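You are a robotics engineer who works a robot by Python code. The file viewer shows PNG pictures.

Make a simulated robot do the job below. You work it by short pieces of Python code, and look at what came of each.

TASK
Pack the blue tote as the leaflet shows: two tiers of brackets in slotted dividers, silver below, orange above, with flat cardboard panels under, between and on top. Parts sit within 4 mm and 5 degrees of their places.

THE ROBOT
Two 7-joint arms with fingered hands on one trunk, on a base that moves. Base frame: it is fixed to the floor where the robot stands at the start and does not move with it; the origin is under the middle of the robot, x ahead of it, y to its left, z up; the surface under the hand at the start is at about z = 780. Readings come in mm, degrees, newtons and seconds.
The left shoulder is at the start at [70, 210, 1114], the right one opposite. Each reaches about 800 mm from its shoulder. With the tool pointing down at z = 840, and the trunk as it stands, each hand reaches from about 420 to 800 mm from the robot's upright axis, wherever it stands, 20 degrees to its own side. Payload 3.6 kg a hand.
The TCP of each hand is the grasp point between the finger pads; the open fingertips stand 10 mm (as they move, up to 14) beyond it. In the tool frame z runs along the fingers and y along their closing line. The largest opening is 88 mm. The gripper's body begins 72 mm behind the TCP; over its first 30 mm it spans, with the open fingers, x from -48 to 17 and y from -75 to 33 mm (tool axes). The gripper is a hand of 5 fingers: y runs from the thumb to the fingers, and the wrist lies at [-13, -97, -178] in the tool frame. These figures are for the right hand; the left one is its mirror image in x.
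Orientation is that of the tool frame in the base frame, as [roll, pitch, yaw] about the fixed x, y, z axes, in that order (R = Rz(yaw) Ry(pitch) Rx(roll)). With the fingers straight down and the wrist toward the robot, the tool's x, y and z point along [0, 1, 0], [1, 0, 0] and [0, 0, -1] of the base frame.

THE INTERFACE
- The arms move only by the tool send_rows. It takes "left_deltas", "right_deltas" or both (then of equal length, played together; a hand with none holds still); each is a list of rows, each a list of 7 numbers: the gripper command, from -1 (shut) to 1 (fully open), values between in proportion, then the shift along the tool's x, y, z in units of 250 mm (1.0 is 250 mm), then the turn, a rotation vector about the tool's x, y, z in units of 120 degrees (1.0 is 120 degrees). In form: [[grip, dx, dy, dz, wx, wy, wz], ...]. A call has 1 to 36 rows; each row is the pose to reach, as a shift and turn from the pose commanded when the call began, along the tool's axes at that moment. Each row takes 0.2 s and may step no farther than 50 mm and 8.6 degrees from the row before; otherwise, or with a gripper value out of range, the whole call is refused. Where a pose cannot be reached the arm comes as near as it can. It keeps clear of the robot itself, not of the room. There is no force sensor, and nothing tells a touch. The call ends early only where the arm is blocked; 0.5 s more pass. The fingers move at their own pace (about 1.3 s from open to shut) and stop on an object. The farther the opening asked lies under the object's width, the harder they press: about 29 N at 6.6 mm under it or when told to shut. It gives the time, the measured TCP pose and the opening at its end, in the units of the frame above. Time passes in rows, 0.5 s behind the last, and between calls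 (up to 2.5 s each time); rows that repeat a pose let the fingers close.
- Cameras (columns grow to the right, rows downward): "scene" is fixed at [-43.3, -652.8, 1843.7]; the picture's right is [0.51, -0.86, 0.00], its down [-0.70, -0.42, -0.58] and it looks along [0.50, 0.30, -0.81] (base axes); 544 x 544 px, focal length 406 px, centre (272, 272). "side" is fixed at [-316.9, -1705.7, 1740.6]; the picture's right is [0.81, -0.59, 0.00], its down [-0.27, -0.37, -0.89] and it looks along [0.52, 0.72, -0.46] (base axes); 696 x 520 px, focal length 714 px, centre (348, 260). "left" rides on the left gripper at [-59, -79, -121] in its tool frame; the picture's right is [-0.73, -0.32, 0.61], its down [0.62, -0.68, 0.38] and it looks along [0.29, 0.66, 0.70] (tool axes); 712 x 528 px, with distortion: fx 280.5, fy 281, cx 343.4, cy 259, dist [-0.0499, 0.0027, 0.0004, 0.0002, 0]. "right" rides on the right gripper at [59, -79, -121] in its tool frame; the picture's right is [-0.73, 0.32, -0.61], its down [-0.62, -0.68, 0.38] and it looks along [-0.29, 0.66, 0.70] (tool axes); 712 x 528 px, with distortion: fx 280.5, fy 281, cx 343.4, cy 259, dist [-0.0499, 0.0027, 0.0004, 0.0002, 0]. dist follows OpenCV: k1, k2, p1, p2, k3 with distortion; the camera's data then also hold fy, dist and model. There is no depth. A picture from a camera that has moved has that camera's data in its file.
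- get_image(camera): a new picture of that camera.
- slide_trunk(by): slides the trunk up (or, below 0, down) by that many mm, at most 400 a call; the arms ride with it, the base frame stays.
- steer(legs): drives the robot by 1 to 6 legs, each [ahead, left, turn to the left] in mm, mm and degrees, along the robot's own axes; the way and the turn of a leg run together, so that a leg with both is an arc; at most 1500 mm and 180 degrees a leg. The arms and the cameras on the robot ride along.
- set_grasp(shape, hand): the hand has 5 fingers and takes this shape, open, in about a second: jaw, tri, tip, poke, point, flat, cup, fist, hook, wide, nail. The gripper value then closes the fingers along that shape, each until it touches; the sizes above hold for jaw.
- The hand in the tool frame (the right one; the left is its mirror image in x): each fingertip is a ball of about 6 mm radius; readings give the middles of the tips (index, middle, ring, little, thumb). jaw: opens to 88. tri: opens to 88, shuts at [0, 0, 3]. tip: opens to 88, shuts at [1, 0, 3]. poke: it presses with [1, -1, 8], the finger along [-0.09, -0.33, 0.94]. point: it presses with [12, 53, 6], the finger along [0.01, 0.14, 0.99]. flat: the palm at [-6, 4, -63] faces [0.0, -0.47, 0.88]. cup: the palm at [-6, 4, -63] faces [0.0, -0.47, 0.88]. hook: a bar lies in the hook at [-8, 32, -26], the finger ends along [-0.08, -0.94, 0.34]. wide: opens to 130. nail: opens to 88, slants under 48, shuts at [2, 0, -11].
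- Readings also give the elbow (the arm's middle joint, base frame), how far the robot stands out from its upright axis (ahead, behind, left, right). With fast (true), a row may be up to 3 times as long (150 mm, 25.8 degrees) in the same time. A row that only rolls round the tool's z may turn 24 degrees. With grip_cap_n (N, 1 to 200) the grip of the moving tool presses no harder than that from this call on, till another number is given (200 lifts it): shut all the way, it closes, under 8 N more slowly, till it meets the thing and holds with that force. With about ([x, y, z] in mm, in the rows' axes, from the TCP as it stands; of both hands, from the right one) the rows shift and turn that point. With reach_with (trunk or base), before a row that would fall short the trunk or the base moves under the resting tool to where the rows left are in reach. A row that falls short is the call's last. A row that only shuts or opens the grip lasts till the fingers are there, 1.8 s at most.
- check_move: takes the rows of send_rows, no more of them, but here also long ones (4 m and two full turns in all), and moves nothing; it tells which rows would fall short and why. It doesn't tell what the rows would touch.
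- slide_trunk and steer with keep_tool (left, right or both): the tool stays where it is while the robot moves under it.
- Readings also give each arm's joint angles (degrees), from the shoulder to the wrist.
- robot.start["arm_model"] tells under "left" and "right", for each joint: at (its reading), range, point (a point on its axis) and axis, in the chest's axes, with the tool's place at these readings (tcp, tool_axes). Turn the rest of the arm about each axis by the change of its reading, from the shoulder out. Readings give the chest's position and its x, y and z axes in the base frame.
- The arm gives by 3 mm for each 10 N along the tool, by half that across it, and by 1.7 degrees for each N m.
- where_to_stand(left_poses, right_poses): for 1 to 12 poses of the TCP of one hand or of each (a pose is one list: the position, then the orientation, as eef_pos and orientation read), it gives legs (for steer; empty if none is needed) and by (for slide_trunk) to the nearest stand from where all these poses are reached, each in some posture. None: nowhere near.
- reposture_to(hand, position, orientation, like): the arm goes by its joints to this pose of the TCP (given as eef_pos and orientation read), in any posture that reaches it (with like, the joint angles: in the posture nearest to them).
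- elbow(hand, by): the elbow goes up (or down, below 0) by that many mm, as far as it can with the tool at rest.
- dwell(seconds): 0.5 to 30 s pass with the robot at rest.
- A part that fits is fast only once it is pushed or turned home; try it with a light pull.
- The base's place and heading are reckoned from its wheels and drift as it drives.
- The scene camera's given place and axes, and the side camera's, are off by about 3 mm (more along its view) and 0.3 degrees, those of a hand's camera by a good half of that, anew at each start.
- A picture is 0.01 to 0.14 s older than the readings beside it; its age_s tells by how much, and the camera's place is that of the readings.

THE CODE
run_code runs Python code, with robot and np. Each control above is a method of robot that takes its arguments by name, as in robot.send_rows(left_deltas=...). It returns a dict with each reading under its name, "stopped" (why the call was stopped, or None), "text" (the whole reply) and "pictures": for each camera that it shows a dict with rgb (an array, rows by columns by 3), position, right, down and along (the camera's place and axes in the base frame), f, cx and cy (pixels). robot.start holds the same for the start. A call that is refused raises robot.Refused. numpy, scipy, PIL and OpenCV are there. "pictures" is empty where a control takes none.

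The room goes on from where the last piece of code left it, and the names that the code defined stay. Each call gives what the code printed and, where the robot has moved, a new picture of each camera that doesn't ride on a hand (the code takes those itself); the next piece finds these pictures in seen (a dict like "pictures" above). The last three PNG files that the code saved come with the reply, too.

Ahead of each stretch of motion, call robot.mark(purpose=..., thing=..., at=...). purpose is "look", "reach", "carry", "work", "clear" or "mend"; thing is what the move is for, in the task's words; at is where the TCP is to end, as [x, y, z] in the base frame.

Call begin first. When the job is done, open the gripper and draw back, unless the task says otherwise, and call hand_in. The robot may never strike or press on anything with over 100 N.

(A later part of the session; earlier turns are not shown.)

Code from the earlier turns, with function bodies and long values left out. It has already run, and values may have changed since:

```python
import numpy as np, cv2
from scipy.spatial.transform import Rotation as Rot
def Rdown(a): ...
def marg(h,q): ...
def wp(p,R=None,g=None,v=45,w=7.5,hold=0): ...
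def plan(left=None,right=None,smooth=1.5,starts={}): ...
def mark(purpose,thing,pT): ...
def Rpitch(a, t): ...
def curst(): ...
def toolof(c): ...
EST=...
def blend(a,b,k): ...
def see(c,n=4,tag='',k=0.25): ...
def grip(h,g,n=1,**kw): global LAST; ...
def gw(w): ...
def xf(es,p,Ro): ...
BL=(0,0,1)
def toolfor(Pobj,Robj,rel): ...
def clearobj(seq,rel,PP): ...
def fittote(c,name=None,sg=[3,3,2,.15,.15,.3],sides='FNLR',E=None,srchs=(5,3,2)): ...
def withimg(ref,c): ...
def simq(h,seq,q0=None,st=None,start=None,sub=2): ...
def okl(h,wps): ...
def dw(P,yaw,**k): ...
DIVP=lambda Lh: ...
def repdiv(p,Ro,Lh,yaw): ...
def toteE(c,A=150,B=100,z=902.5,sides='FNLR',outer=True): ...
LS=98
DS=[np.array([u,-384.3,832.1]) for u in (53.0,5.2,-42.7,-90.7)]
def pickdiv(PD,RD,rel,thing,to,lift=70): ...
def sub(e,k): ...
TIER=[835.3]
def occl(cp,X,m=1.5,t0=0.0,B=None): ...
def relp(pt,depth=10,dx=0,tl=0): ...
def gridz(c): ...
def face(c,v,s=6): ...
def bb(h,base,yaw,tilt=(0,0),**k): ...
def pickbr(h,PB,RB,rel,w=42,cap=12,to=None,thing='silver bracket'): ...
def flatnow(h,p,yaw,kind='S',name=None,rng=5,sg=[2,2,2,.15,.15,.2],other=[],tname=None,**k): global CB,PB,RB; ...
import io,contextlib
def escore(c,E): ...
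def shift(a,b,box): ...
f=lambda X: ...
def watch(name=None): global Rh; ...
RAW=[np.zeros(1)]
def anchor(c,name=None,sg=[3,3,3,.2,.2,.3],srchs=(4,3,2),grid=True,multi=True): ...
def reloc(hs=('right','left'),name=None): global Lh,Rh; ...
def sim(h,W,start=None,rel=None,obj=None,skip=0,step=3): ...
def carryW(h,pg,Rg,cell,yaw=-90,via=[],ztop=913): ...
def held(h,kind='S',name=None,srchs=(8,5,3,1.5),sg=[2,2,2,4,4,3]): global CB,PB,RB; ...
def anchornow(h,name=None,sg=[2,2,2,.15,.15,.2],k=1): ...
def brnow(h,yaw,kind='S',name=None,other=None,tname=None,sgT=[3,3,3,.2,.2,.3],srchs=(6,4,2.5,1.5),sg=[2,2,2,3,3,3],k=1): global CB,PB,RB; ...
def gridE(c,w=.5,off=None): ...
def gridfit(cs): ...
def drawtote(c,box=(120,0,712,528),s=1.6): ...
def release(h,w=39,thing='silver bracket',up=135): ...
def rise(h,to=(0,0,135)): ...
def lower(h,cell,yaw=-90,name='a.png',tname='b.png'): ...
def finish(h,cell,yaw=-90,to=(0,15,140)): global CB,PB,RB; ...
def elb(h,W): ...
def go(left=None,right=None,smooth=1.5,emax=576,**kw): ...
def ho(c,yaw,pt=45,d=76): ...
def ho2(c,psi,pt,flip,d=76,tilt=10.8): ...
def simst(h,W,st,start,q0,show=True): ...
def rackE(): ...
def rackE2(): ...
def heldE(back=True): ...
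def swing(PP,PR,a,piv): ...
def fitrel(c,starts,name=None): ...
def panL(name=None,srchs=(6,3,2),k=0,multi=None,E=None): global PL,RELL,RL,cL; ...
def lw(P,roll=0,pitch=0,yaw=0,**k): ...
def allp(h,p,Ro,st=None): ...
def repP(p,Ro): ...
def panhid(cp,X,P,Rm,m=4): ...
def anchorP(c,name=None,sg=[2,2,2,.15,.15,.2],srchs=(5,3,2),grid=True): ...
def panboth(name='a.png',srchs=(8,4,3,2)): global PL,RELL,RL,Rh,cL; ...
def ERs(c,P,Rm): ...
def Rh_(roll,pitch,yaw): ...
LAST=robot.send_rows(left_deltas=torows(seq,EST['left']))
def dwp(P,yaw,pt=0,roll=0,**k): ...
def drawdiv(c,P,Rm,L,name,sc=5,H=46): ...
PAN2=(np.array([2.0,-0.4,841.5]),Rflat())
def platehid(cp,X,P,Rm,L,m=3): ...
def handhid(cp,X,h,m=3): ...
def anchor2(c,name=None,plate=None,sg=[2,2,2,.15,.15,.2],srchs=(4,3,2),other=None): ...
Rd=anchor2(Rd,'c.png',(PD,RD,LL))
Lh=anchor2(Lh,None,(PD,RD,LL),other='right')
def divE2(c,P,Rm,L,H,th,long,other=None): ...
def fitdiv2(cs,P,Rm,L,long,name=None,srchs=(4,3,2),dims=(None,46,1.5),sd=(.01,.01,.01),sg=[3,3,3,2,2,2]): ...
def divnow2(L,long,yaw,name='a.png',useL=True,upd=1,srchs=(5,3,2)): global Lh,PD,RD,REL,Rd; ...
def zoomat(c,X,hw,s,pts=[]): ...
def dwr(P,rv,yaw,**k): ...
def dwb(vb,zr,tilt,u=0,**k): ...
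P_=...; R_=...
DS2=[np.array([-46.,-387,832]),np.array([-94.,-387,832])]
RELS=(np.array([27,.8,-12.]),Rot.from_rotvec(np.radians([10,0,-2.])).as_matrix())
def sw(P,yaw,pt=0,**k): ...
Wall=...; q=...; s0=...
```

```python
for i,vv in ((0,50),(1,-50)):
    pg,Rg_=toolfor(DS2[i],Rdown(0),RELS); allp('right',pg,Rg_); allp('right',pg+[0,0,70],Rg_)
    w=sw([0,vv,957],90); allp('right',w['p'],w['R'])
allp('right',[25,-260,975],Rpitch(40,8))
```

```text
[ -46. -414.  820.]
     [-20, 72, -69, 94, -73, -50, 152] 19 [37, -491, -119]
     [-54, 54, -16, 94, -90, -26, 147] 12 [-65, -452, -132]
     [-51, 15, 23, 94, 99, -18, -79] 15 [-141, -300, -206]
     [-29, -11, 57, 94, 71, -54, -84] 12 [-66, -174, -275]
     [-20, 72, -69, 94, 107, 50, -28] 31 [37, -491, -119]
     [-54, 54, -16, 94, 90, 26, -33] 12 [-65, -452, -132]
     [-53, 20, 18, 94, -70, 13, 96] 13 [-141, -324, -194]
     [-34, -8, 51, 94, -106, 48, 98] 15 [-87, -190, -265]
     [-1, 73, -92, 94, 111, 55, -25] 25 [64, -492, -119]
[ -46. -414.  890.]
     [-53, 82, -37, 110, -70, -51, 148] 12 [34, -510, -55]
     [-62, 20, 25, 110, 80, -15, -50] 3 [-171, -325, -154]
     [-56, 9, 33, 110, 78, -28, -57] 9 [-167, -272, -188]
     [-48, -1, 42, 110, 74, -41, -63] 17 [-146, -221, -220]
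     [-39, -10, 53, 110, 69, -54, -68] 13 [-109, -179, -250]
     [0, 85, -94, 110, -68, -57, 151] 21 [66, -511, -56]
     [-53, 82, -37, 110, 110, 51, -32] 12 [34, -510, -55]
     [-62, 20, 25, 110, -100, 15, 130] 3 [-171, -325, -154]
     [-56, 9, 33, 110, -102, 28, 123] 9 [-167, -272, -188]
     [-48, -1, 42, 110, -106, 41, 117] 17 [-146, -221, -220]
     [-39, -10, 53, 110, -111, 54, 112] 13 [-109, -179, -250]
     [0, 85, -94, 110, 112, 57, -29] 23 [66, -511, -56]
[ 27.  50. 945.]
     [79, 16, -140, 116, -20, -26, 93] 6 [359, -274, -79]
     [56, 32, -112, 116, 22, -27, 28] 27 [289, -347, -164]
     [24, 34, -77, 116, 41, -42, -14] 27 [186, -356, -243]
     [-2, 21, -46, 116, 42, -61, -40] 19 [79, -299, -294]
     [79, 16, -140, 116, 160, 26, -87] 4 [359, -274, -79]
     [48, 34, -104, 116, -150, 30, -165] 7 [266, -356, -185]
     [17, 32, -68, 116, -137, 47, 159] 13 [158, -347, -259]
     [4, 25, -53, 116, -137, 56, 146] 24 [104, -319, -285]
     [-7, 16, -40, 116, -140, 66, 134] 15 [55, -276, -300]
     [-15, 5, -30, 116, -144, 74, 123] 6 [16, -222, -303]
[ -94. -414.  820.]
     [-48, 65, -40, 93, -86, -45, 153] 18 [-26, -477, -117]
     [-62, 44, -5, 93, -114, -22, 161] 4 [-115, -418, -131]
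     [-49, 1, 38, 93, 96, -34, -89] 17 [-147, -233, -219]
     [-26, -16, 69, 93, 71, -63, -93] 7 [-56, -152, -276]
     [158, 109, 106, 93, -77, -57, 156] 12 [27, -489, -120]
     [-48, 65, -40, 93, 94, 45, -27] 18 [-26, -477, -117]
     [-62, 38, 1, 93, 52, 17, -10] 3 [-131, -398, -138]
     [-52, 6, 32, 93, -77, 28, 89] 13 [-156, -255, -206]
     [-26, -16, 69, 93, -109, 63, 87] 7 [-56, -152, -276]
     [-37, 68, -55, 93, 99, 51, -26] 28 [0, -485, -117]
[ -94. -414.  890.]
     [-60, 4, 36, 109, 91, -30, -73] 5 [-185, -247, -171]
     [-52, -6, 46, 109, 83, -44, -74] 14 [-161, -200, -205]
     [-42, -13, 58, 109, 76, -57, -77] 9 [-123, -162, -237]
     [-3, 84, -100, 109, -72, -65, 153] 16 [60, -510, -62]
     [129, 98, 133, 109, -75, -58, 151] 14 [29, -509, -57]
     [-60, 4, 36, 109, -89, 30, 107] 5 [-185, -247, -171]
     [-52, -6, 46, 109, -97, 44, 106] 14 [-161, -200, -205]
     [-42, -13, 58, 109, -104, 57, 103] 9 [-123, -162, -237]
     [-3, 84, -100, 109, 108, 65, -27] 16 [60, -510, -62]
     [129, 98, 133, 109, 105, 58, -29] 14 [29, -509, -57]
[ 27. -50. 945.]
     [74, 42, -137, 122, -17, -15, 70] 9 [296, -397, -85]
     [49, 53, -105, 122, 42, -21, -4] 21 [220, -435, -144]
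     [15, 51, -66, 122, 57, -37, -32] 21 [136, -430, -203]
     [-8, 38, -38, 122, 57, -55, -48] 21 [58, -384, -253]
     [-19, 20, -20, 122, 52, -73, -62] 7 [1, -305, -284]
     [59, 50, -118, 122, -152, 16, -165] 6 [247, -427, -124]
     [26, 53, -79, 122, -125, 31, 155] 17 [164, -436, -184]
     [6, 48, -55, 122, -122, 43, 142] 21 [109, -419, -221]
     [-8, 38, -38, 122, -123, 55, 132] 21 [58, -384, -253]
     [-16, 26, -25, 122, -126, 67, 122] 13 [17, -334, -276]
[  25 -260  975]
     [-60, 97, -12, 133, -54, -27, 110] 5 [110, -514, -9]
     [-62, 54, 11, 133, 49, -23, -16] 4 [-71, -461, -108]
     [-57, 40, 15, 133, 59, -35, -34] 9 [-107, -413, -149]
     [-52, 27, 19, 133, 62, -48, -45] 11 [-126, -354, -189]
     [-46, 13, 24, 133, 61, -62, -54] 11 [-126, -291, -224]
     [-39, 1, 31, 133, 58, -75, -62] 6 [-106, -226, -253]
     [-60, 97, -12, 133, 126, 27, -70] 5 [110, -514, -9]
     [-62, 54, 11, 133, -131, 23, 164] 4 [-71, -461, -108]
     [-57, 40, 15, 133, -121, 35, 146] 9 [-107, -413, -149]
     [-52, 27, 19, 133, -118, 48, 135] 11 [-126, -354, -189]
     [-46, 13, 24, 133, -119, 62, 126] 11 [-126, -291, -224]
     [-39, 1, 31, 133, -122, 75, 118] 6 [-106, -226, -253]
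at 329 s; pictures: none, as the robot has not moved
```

```python
pg,Rg_=toolfor(DS2[0],Rdown(0),RELS)
mark('clear','long divider',[2,0,930])
grip('right',gw(24))
t,Rt=EST['right']
mark('reach','short divider',pg)
W=[wp(t+[0,0,28],Rt,v=15),wp(t+[0,-15,58],Rt,g=gw(30)),wp([15,-230,945],Rpitch(12,10)),wp(pg+[0,0,55],Rg_)]
sim('right',W); go(right=W)
Lh=withimg(Lh,see('left',4,k=0))
P_,R_=fitdiv2([Lh],np.array([0,0,888.7]),Rdown(0),148.9,True,'b.png',srchs=(4,3,2),dims=(0,47.6,1.45),sd=(.01,.01,.01),sg=[1,.3,1,.3,.7,.3]); repdiv(P_,R_,148.9,0)
c=see('right',4,k=.4); PD,RD=fitdiv2([c],DS2[0],Rdown(0),98.9,False,'a.png',srchs=(8,4,2),dims=(0,47.6,1.45),sd=(.3,.01,.01),sg=[3,3,1.5,.5,.7,1.5]); print(PD)
```

```text
right est [  1.3   0.1 875.8] read-est [-0.6 -1.6  1.4] [0.06, -0.14, -0.35] w 22.7 q [-28, 8, -51, 107, 120, 64, -105] elb [-283. -246. 1099.]
t 330.9 chest [-237.  -12. 1379.] stopped None
[[7.9, 17.9, 3.9], [-6.7, 18.0, 2.8], [-20.8, -5.9, -47.3], [-30.5, -7.0, -52.4], [0.0, -19.1, 3.2]]
14 rows; min margin 0 j 1 err 0.3 elbow v -241 -504 end q [-66, 69, -14, 107, 104, 38, -38]
  hand {'tote': (27, 6, 0), 'div': (30, 13, 0)}
   every row is in reach
right est [ -45.6 -414.   875. ] read-est [-0.5 -4.2 -0.4] [-0.18, -0.1, 0.08] w 27.2 q [-51, 78, -37, 107, 108, 48, -34] elb [-193. -519. 1308.]
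t 334.8 chest [-236.  -15. 1379.] stopped None
fit [-0.87, -0.0, -0.14, -0.09, -0.2, 0.69, 148.9, 47.6, 1.45] sd [0.14, 0.2, 0.66, 0.2, 0.28, 0.06, 0.01, 0.01, 0.01] n 43 med 0.48
divider [ -0.9  -0.  888.6] rot [-0.09, -0.2, 0.69] bottom ends [ -2.5 148.8 841.8] [   1.1 -149.   842.3]
fit [-1.42, 3.69, -0.04, 0.21, 0.15, -0.52, 98.84, 47.6, 1.45] sd [0.22, 0.27, 0.34, 0.19, 0.12, 0.12, 0.18, 0.01, 0.01] n 67 med 0.08
[ -47.4 -383.3  832. ]
at 335 s; pictures: scene, side, b.png, a.png
```

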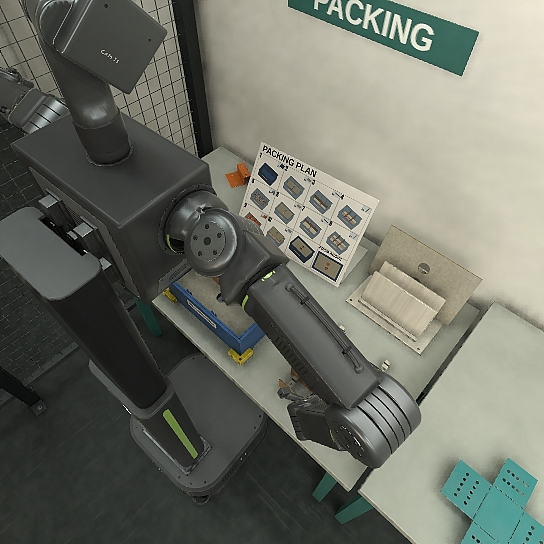

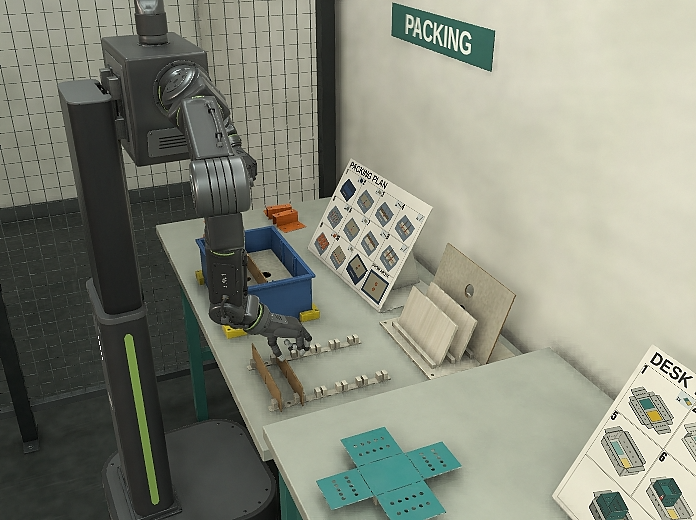

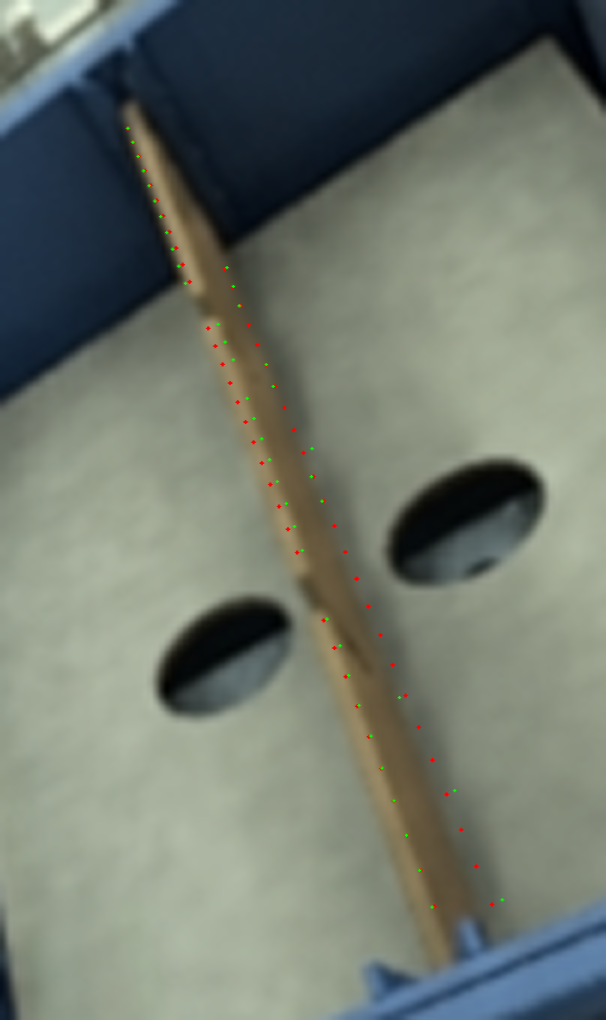

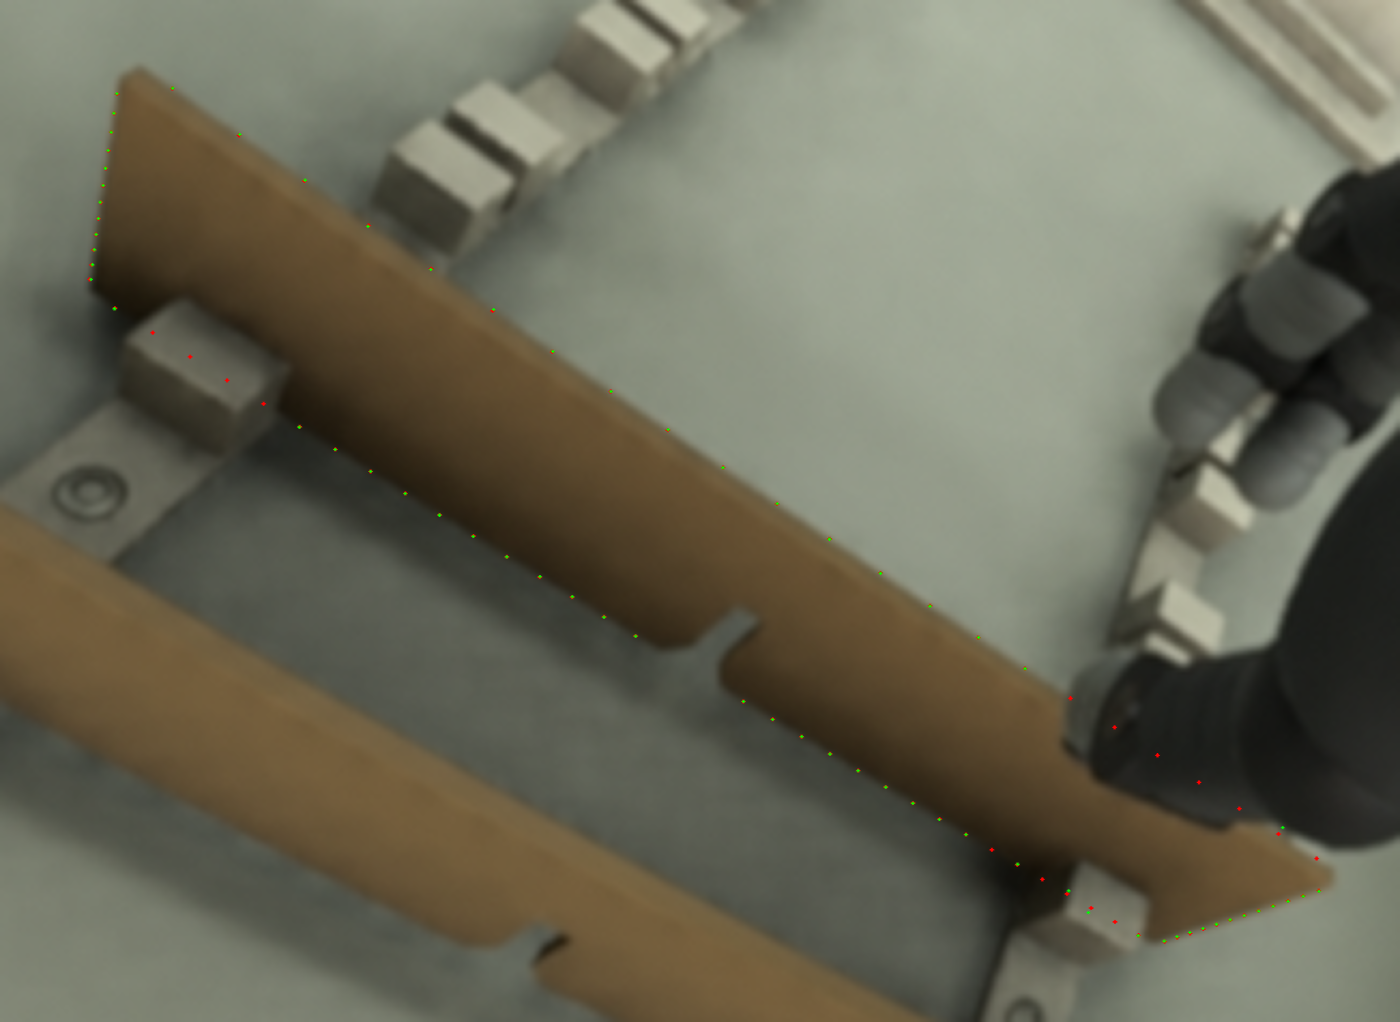

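```python
REL=RELS
pg=pickdiv(PD,RD,REL,'short divider',[27,50,877])
W=[wp(pg+[0,0,30],v=15),wp(pg+[5,5,85],Rpitch(3,10)),wp([35,-270,975],Rpitch(42,9)),dw([0,-20,972],85,v=35),dw([0,50,958],90,v=20)]
sim('right',W,rel=REL,obj=DIVP(LS),skip=3)
for a in simq('right',plan(right=W)['right']): print(np.round(a[0]).astype(int).tolist())
```

```text
right est [ -47.3 -410.3  819.8] read-est [-2.9  0.1  2. ] [0.03, 0.14, 0.01] w 24.1 q [-43, 65, -39, 96, 102, 41, -33] elb [-229. -494. 1259.]
t 336.8 chest [-237.  -14. 1379.] stopped None
right est [ -47.3 -410.3  819.8] read-est [-2.7  0.2  2.1] [0.03, 0.14, 0.11] w 0.0 q [-43, 65, -39, 96, 102, 41, -33] elb [-229. -494. 1259.]
t 338.6 chest [-236.  -14. 1379.] stopped None
[[6.3, 4.9, 2.9], [-7.2, 6.0, 2.8], [-20.6, -6.4, -50.2], [-30.2, -7.0, -55.0], [-0.4, -2.7, 1.0]]
21 rows; min margin 0 j 5 err 0.3 elbow v -278 -525 end q [77, 17, -138, 116, 164, 26, -93]
  hand {'table': (31, 0, 0), 'div': (-7, 0, 0)}
  load {'tote': (8, 17), 'div': (30, 0)}
   every row is in reach
[-43, 66, -38, 96, 102, 41, -33]
[-45, 69, -38, 99, 104, 42, -34]
[-49, 74, -37, 105, 106, 45, -35]
[-53, 83, -36, 112, 108, 49, -35]
[-54, 89, -36, 117, 108, 49, -38]
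[-52, 92, -35, 121, 108, 45, -43]
[-51, 94, -33, 125, 109, 39, -48]
[-49, 95, -29, 128, 112, 33, -54]
[-48, 94, -24, 130, 118, 24, -64]
[-44, 86, -20, 132, 145, 15, -97]
[-5, 83, -58, 133, 164, 15, -120]
[39, 78, -102, 133, 164, 19, -120]
[56, 70, -120, 133, 164, 22, -118]
[64, 61, -128, 132, 164, 24, -115]
[70, 51, -133, 130, 164, 25, -111]
[74, 41, -136, 127, 164, 26, -107]
[75, 34, -137, 124, 164, 26, -103]
[76, 28, -137, 122, 164, 26, -100]
[77, 23, -137, 120, 164, 26, -97]
[77, 19, -137, 117, 164, 26, -94]
[77, 17, -138, 116, 164, 26, -93]
at 339 s; pictures: scene, side
```

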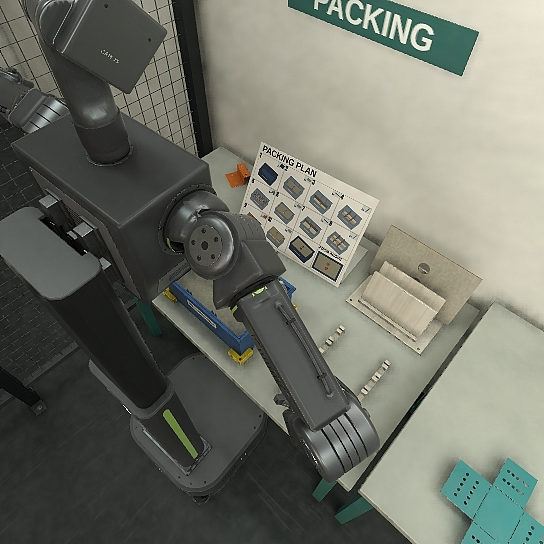

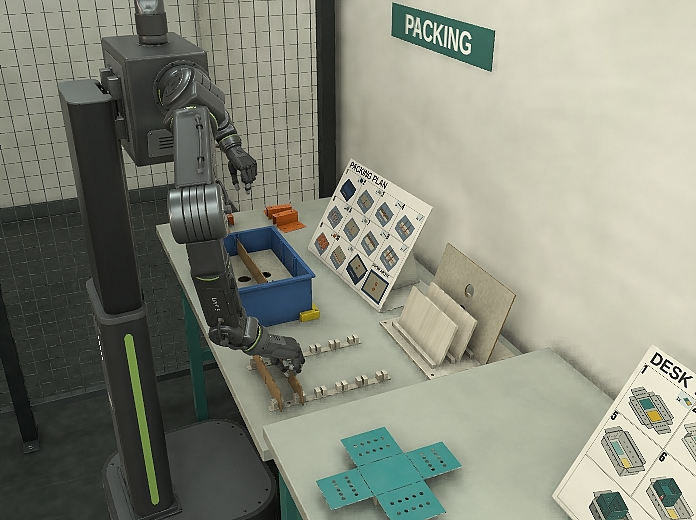

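```python
res=[]
for via in ([10,-360,950],[40,-340,960],[70,-330,970],[0,-330,970]):
  for yaw in (45,60,75):
    for pt in (-5,10,20):
        W=[wp(pg+[0,0,30],v=15),wp(pg+[5,3,75],Rpitch(4,10)),wp(via,Rpitch(yaw,pt)),dw([10,-170,975],88,v=40),dw([0,50,960],90,v=35)]
        pl=plan(right=W)['right']; s=simq('right',pl); Q=np.array([a[0] for a in s]); m=np.array([marg('right',q) for q in Q]).min(0)
        res.append((round(m.min()),int(np.abs(np.diff(Q,axis=0)).max()),via,yaw,pt,int(m.argmin()+1),len(pl),np.round(Q[-1]).astype(int).tolist(),clearobj(pl[3:],REL,DIVP(LS))['tote']))
for r_ in sorted(res,key=lambda a:-a[0]+a[1]*.2)[:12]: print(r_)
```

```text
(14, 22, [40, -340, 960], 75, 20, 1, 25, [9, 28, -60, 117, -138, 53, 152], (10, 21))
(13, 22, [10, -360, 950], 75, 20, 1, 26, [9, 28, -59, 117, -138, 53, 152], (10, 22))
(12, 26, [70, -330, 970], 75, 20, 1, 25, [9, 28, -60, 117, -138, 53, 152], (10, 21))
(12, 40, [10, -360, 950], 60, 20, 1, 24, [13, 30, -64, 117, -138, 50, 156], (10, 20))
(8, 46, [10, -360, 950], 45, 20, 7, 23, [21, 33, -73, 117, -139, 45, 164], (10, 19))
(6, 38, [70, -330, 970], 45, 20, 7, 23, [23, 33, -75, 117, -139, 44, 166], (10, 19))
(6, 39, [40, -340, 960], 45, 20, 7, 23, [23, 33, -76, 117, -139, 44, 166], (10, 19))
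(0, 38, [70, -330, 970], 60, 20, 1, 23, [-66, 147, 25, 138, 135, 14, -59], (10, 19))
(0, 39, [70, -330, 970], 45, 10, 1, 22, [-2, 20, -46, 117, 41, -62, -40], (10, 18))
(0, 50, [70, -330, 970], 45, -5, 1, 23, [0, 22, -48, 117, 41, -60, -38], (10, 19))
(0, 51, [40, -340, 960], 45, 10, 1, 22, [0, 22, -49, 117, 42, -60, -37], (10, 18))
(0, 54, [0, -330, 970], 45, -5, 1, 23, [1, 23, -50, 117, 42, -59, -36], (10, 19))
at 339 s; pictures: none, as the robot has not moved
```

```python
W=[wp(pg+[0,0,30],v=15),wp(pg+[5,3,75],Rpitch(4,10)),wp([40,-340,960],Rpitch(75,20)),dw([10,-170,975],88,v=45),dw([0,50,959],90,v=38)]
sim('right',W,rel=REL,obj=DIVP(LS),skip=3)
go(right=W)
def divmulti(L,long,yaw,name='a.png',yaws=(-8,-4,0,4),tilts=(-2,0,2),useL=True):
    global PD,RD,REL,Rd,Lh
    t,Rt=EST['right']; PD,RD=t+Rt@REL[0],Rt@REL[1]
    Rd=anchor2(see('right',4,k=0.3),'c.png',(PD,RD,L+15),srchs=(7,4,2)); t,Rt=toolof(Rd); EST['right']=(t,Rt); PD,RD=t+Rt@REL[0],Rt@REL[1]
    Lh=withimg(Lh,see('left',4,k=0)); o=[]; cs=[Rd]+([Lh] if useL else [])
    for a in yaws:
        for b in tilts:
            Rr=Rt@Rot.from_rotvec(np.radians([0,b,a])).as_matrix()@Rt.T
            with contextlib.redirect_stdout(io.StringIO()): P_,R_=fitdiv2(cs,t+Rr@(PD-t),Rr@RD,L,long,None,srchs=(8,4,2),dims=(0,47.6,1.45),sd=(.1,.1,.02))
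            o.append((int((np.abs(RAW[0])<1.2).sum()),P_,R_))
    print(sorted([a[0] for a in o])[::-1]); _,P_,R_=max(o,key=lambda a:a[0])
    PD,RD=fitdiv2(cs,P_,R_,L,long,name,srchs=(3,2),dims=(0,47.6,1.45),sd=(.2,.2,.02)); REL=(Rt.T@(PD-t),Rt.T@RD)
    print('in tool',REL[0],np.round(np.degrees(Rot.from_matrix(REL[1]).as_rotvec()),2).tolist()); repdiv(PD,RD,L,yaw)
LONGP=(np.array([0,0,888.7]),Rdown(0),148.9)
_anchor2=anchor2
def anchor2(c,name=None,plate=None,sg=[2,2,2,.15,.15,.2],srchs=(4,3,2),other=None):
    E=toteE(c,150,100,0)+(gridE(c,.7) if TIER[0] else []); Z=np.array([0,0,902.5]); E2=[]
    for e in E:
        if 'pol' not in e['o']: e['o']=dict(pol=-1,ch=BL,thr=3,w=.7)
    for e in xf(ERs(c,*PAN2),PAN2[0]-Z,PAN2[1]):
        k=~occl(c['position'],e['X']+Z,m=1.5,t0=.01)
        for pl_ in PLACED: k&=~platehid(c['position'],e['X']+Z,*pl_,m=5)
        if k.sum(): E.append(sub(e,k))
    for e in E:
        k=np.ones(len(e['X']),bool)
        if plate is not None: k&=~platehid(c['position'],e['X']+Z,*plate)
        if other: k&=~handhid(c['position'],e['X']+Z,other)
        if k.sum(): E2.append(sub(e,k))
    q=fittote(c,name,sg=sg,E=E2,srchs=srchs); print('cam shift',np.round(q['position']-c['position'],1)); return q
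PLACED=[LONGP]
divmulti(98.85,False,90)
```

```text
24 rows; min margin 13 j 1 err 0.3 elbow v -340 -525 end q [10, 28, -60, 116, -138, 52, 153]
  hand {'table': (31, 0, 0), 'div': (-7, 0, 0)}
  load {'tote': (9, 20), 'div': (24, 0)}
   every row is in reach
right est [ 27.   50.4 947. ] read-est [-0.3  0.6  1.6] [-0.3, -0.06, -0.22] w 0.0 q [7, 27, -57, 117, -139, 55, 151] elb [-105. -335. 1099.]
t 344.7 chest [-236.  -13. 1381.] stopped None
fit [0.93, -3.68, -1.12, 0.11, 0.04, -0.02] sd [0.1, 0.15, 0.1, 0.07, 0.07, 0.05] n 82 med 0.17
cam shift [-1.   4.   1.2]
[109, 109, 108, 108, 108, 108, 108, 106, 78, 51, 47, 25]
fit [-0.06, -0.03, 0.1, 0.14, -0.07, -0.04, 98.9, 48.01, 1.46] sd [0.07, 0.07, 0.06, 0.11, 0.05, 0.03, 0.05, 0.08, 0.01] n 132 med 0.15
in tool [ 25.    1.1 -11.7] [9.83, -1.04, -2.35]
divider [  0.7  54.1 960.7] rot [-0.08, -1.12, 0.15] bottom ends [-97.3  53.8 912.3] [100.4  54.3 916.2]
at 345 s; pictures: scene, side, c.png, a.png
```

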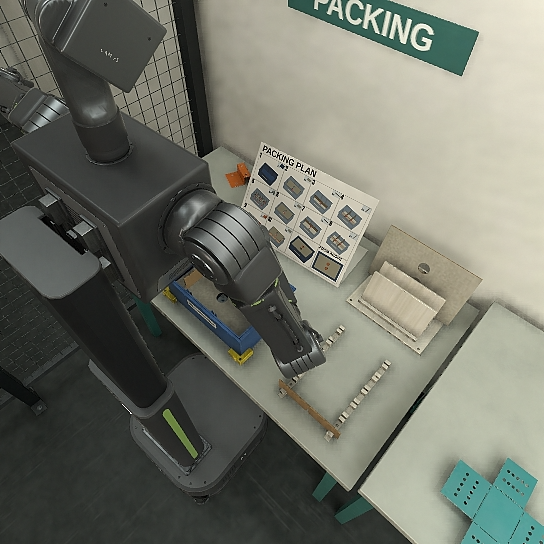

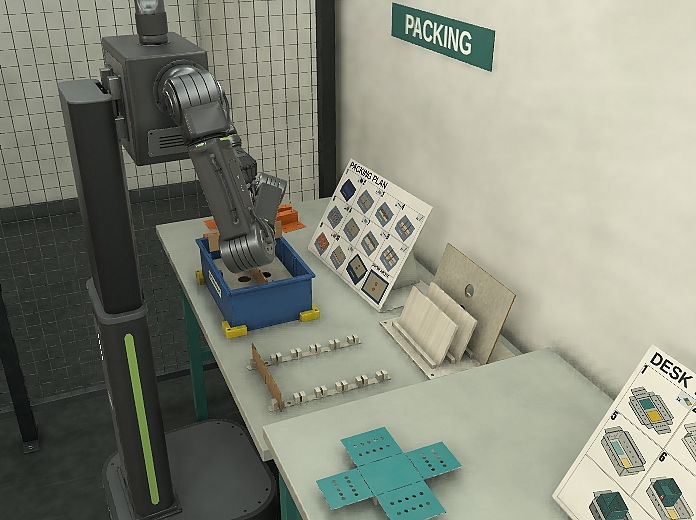

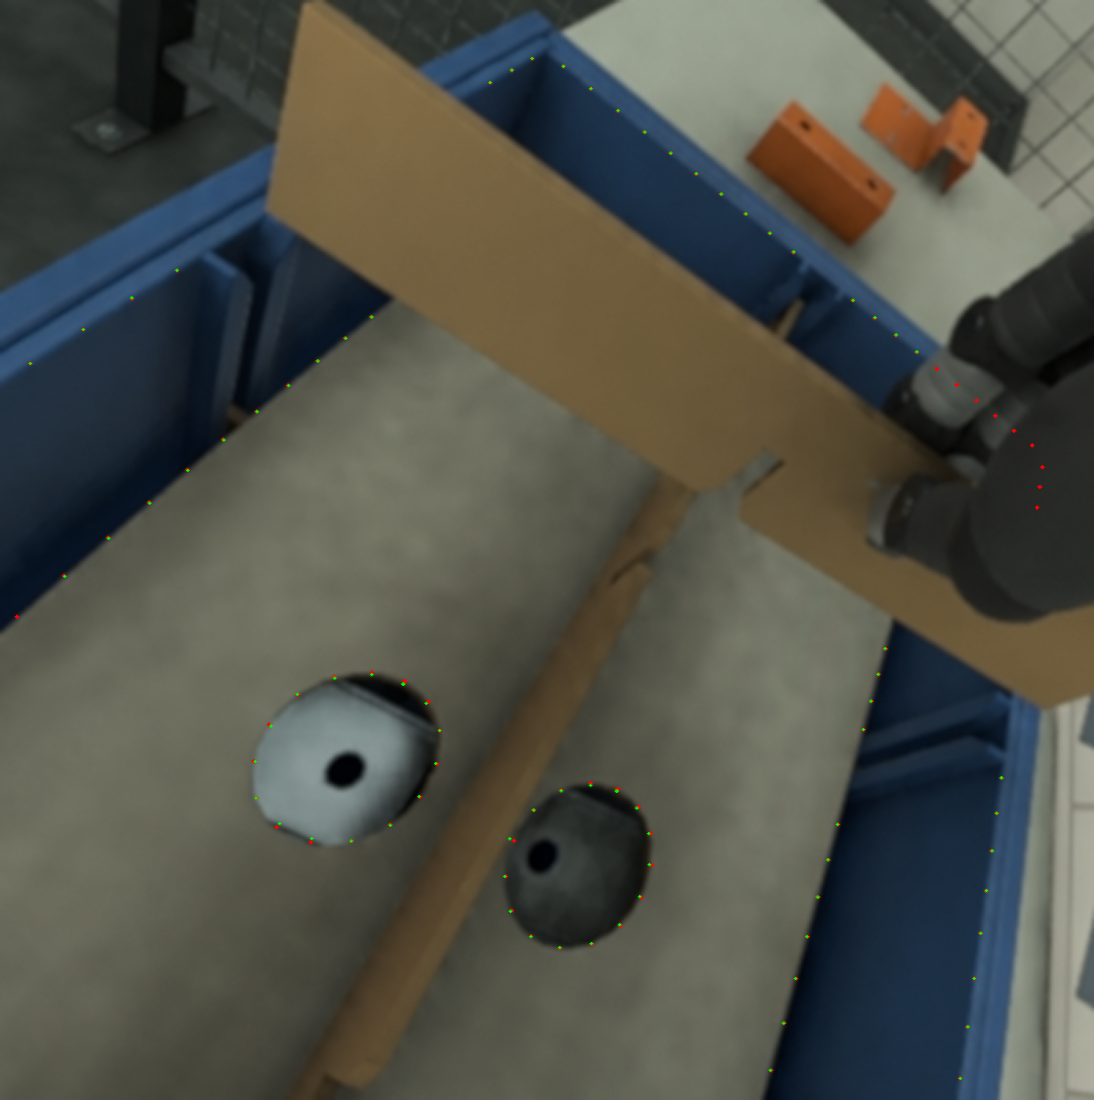

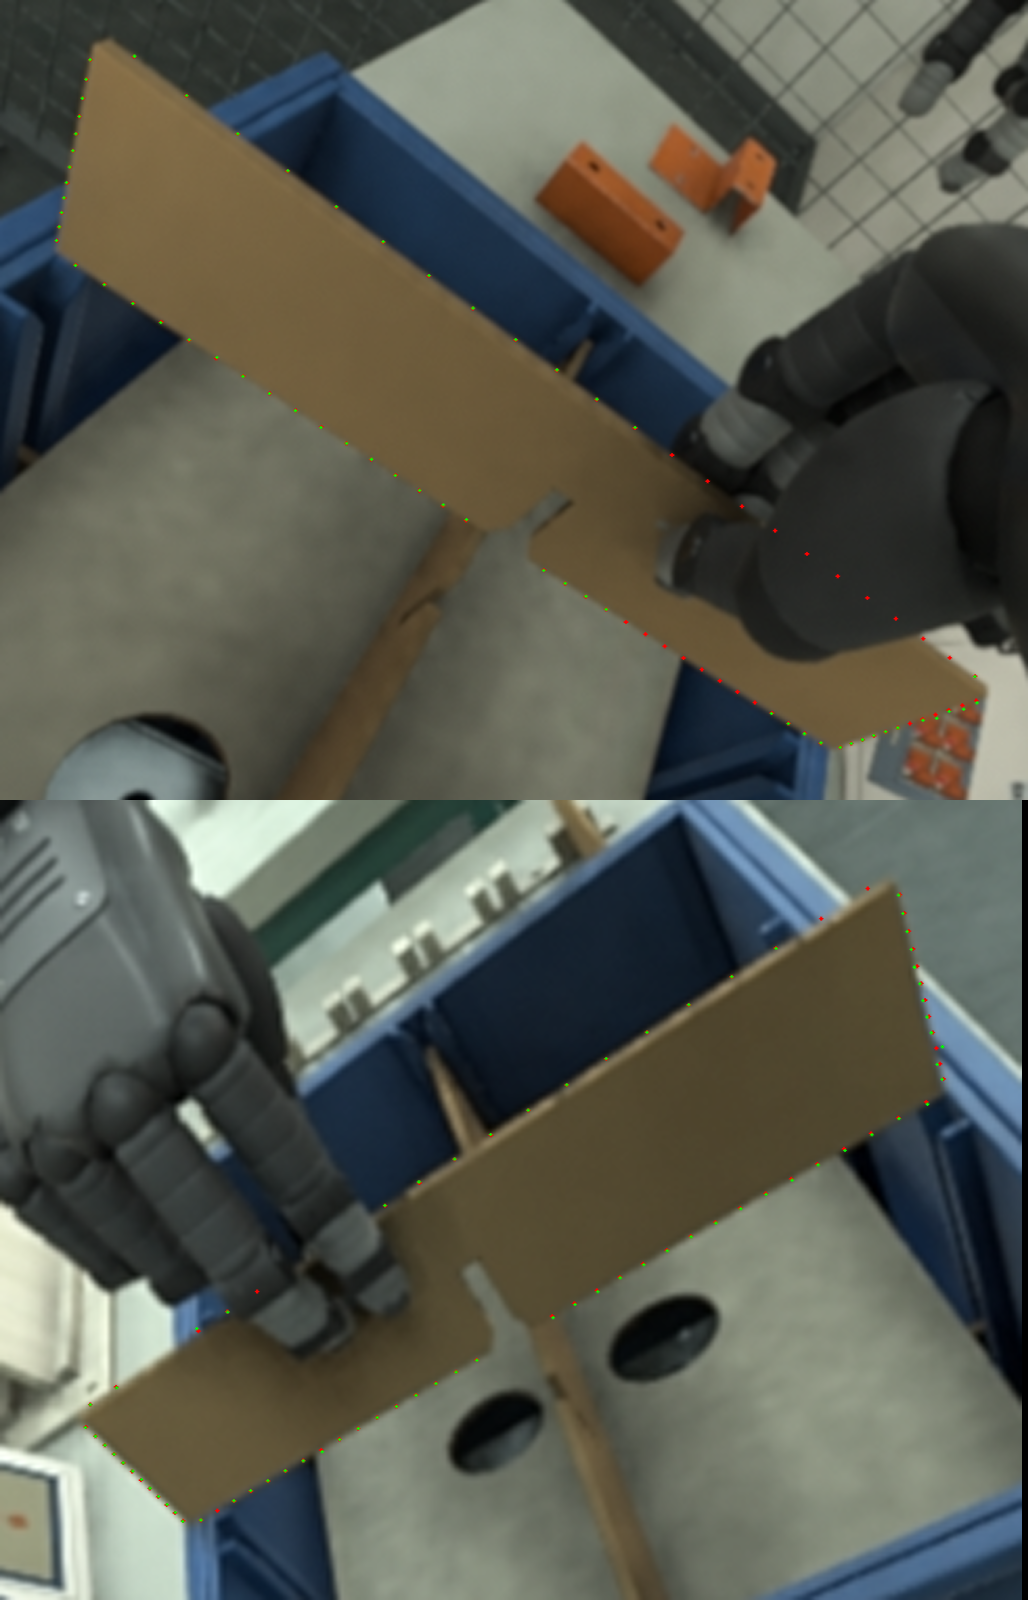

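```python
def dws(ub,vv,zn,tilt,**k):
    Rm=Rot.from_rotvec(np.radians([0,-tilt,0])).as_matrix()@Rdown(90); P=np.array([ub,vv,0])-Rm@[0,0,48]; P[2]=zn-(Rm@[98.9,0,48])[2]
    return wp(*toolfor(P,Rm,REL),**k)
def enter(vv):
    go(right=[dws(1.3,vv,906,2.2,v=4,w=1),dws(1.2,vv,899,2.3,v=3.5),dws(-.5,vv,897.5,2,v=1.5),dws(-.5,vv,893,.5,v=3,w=.8),dws(-.2,vv,891,0.1,v=3,w=.8)],k=0,smooth=.5)
enter(50)
divmulti(98.85,False,90,yaws=(0,),tilts=(-4,-2,0,2,4))
```

```text
right est [ 24.5  50.  927. ] read-est [-0.3 -4.7 -0.3] [0.09, 0.06, 0.04] w 0.0 q [6, 28, -58, 113, -136, 51, 148] elb [-108. -340. 1100.]
t 346.7 chest [-236.  -13. 1381.] stopped None
fit [0.69, -0.64, 1.06, 0.03, -0.02, -0.11] sd [0.13, 0.14, 0.1, 0.06, 0.07, 0.06] n 80 med 0.22
cam shift [-0.6  0.6 -1. ]
[95, 94, 93, 93, 91]
fit [0.07, -0.17, 0.15, 0.21, 0.05, 0.03, 98.84, 47.87, 1.46] sd [0.08, 0.09, 0.09, 0.13, 0.06, 0.04, 0.07, 0.09, 0.01] n 115 med 0.16
in tool [ 25.1   1.1 -11.8] [10.05, -1.14, -2.32]
divider [ -0.8  49.7 937.6] rot [-0.19, -0.11, 0.06] bottom ends [-99.6  49.5 890.9] [ 98.1  49.7 891.3]
at 347 s; pictures: scene, side, c.png, a.png
```

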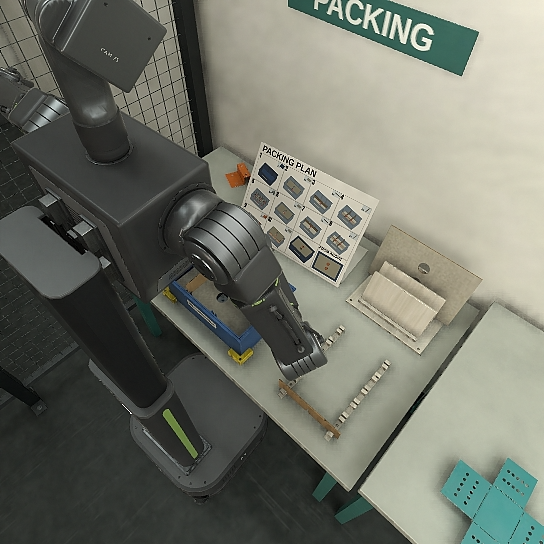

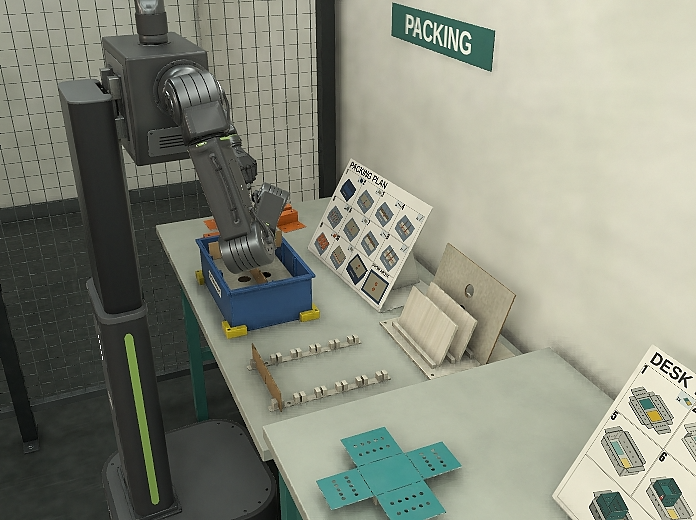

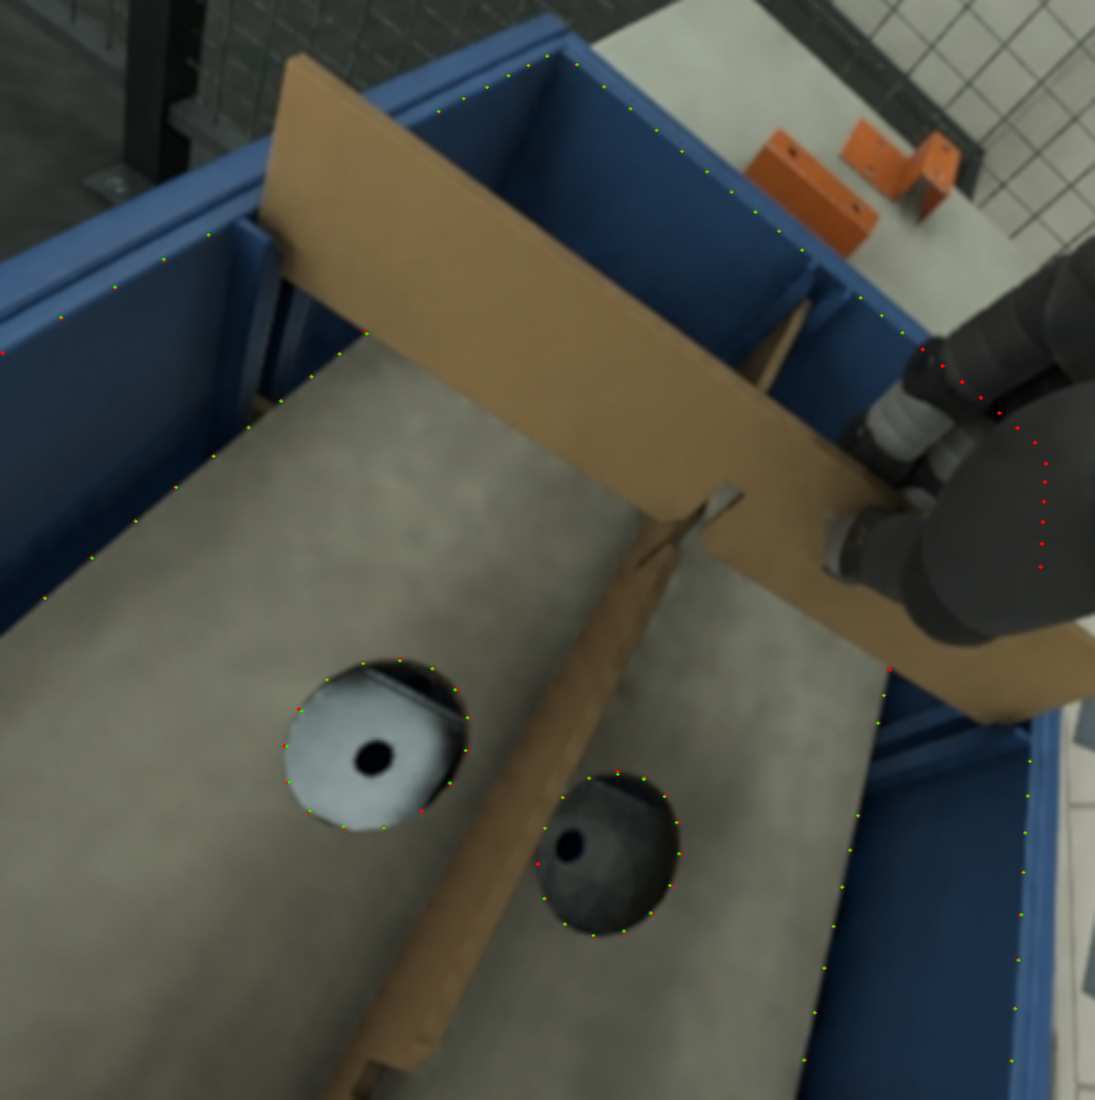

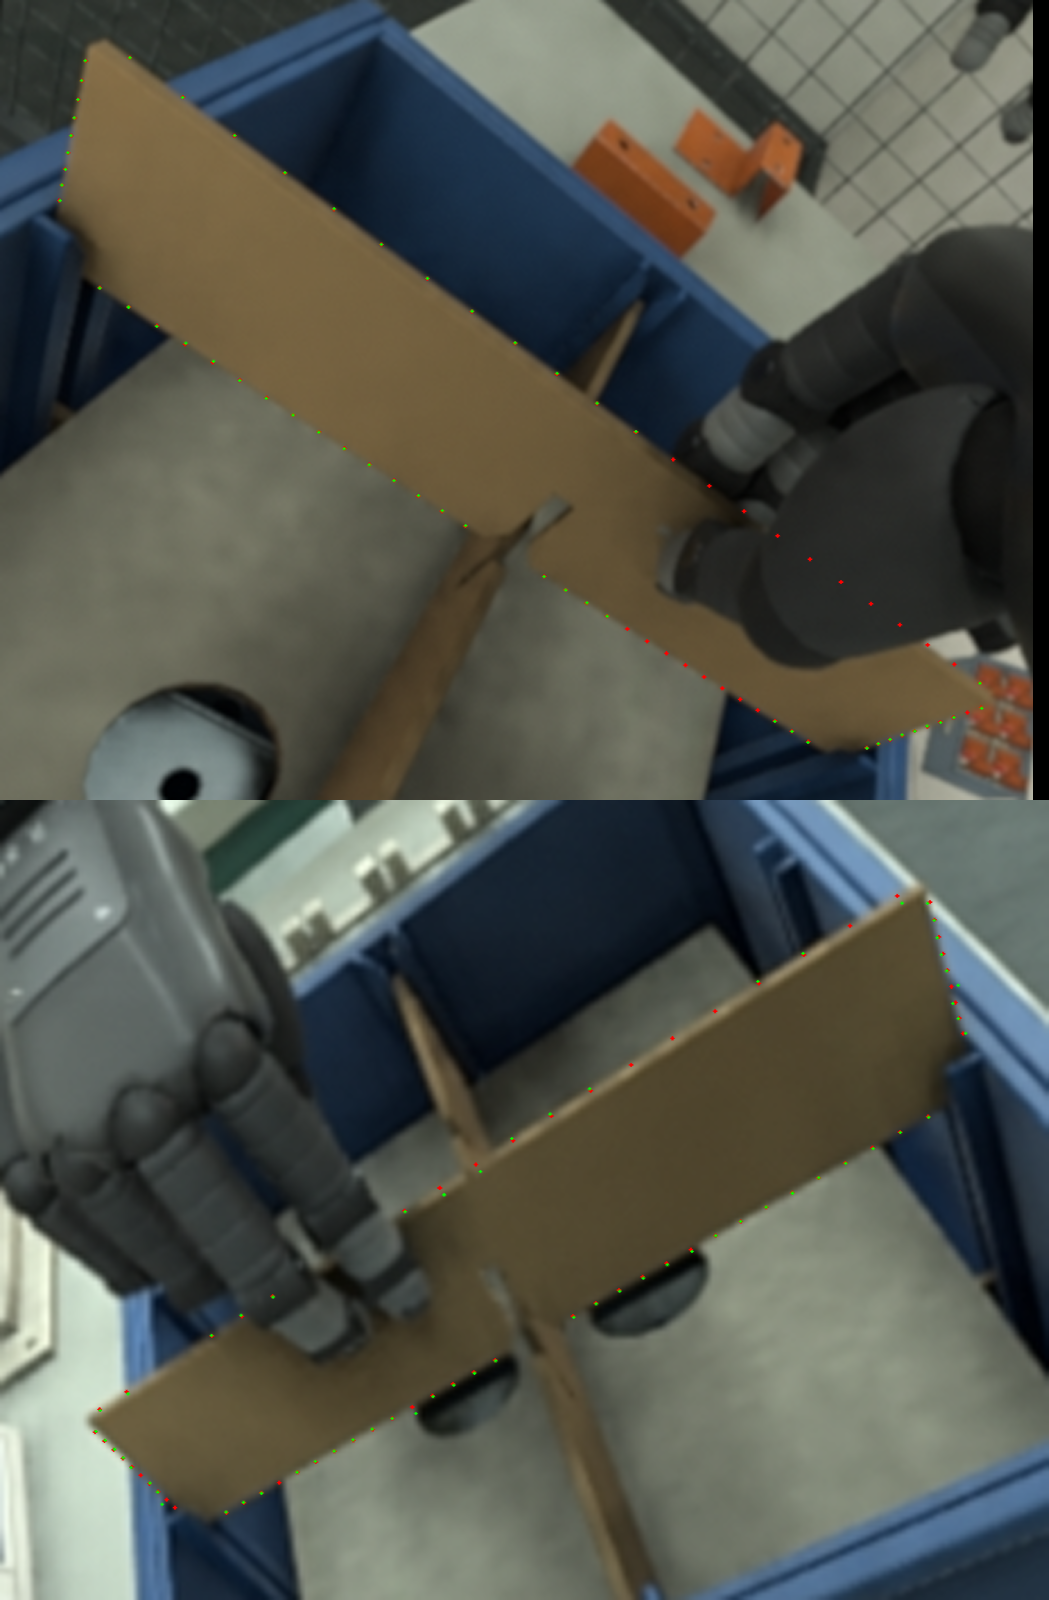

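```python
go(right=[dws(0,50,880,0,v=6),dws(0,50,850,0,v=9),dws(0,50,841.3,0,v=4)],k=0)
def seated(vv,name='a.png'):
    global Rd,Lh
    Rd=anchor2(see('right',4,k=0),None,(np.array([0,vv,889.]),Rdown(90),99),srchs=(5,3,2)); EST['right']=blend(EST['right'],toolof(Rd),.6); Lh=withimg(Lh,see('left',4,k=0))
    P_,R_=fitdiv2([Rd,Lh],np.array([0,vv,889.]),Rdown(90),98.9,False,name,srchs=(6,3,2),dims=(0,48,1.45),sd=(.01,.01,.01),sg=[.3,1,3,1,2,.3]); repdiv(P_,R_,98.9,90)
seated(50)
```

```text
right est [ 24.8  50.  877. ] read-est [ 0.6 -1.1  0.6] [-0.13, -0.13, 0.01] w 0.0 q [6, 25, -59, 103, -133, 44, 141] elb [-109. -331. 1097.]
t 348.9 chest [-236.  -13. 1381.] stopped None
fit [-0.33, -1.37, 0.08, 0.13, 0.02, -0.06] sd [0.13, 0.11, 0.07, 0.05, 0.06, 0.05] n 90 med 0.17
cam shift [0.4 1.5 0. ]
fit [0.0, 1.09, 0.09, 0.22, 0.17, -0.13, 98.9, 48.0, 1.45] sd [0.2, 0.1, 0.08, 0.12, 0.07, 0.06, 0.01, 0.01, 0.01] n 68 med 0.1
divider [  0.   51.1 889.1] rot [0.22, 0.17, -0.13] bottom ends [-99.   51.5 842.9] [ 98.8  51.  842.3]
at 349 s; pictures: scene, side, a.png
```

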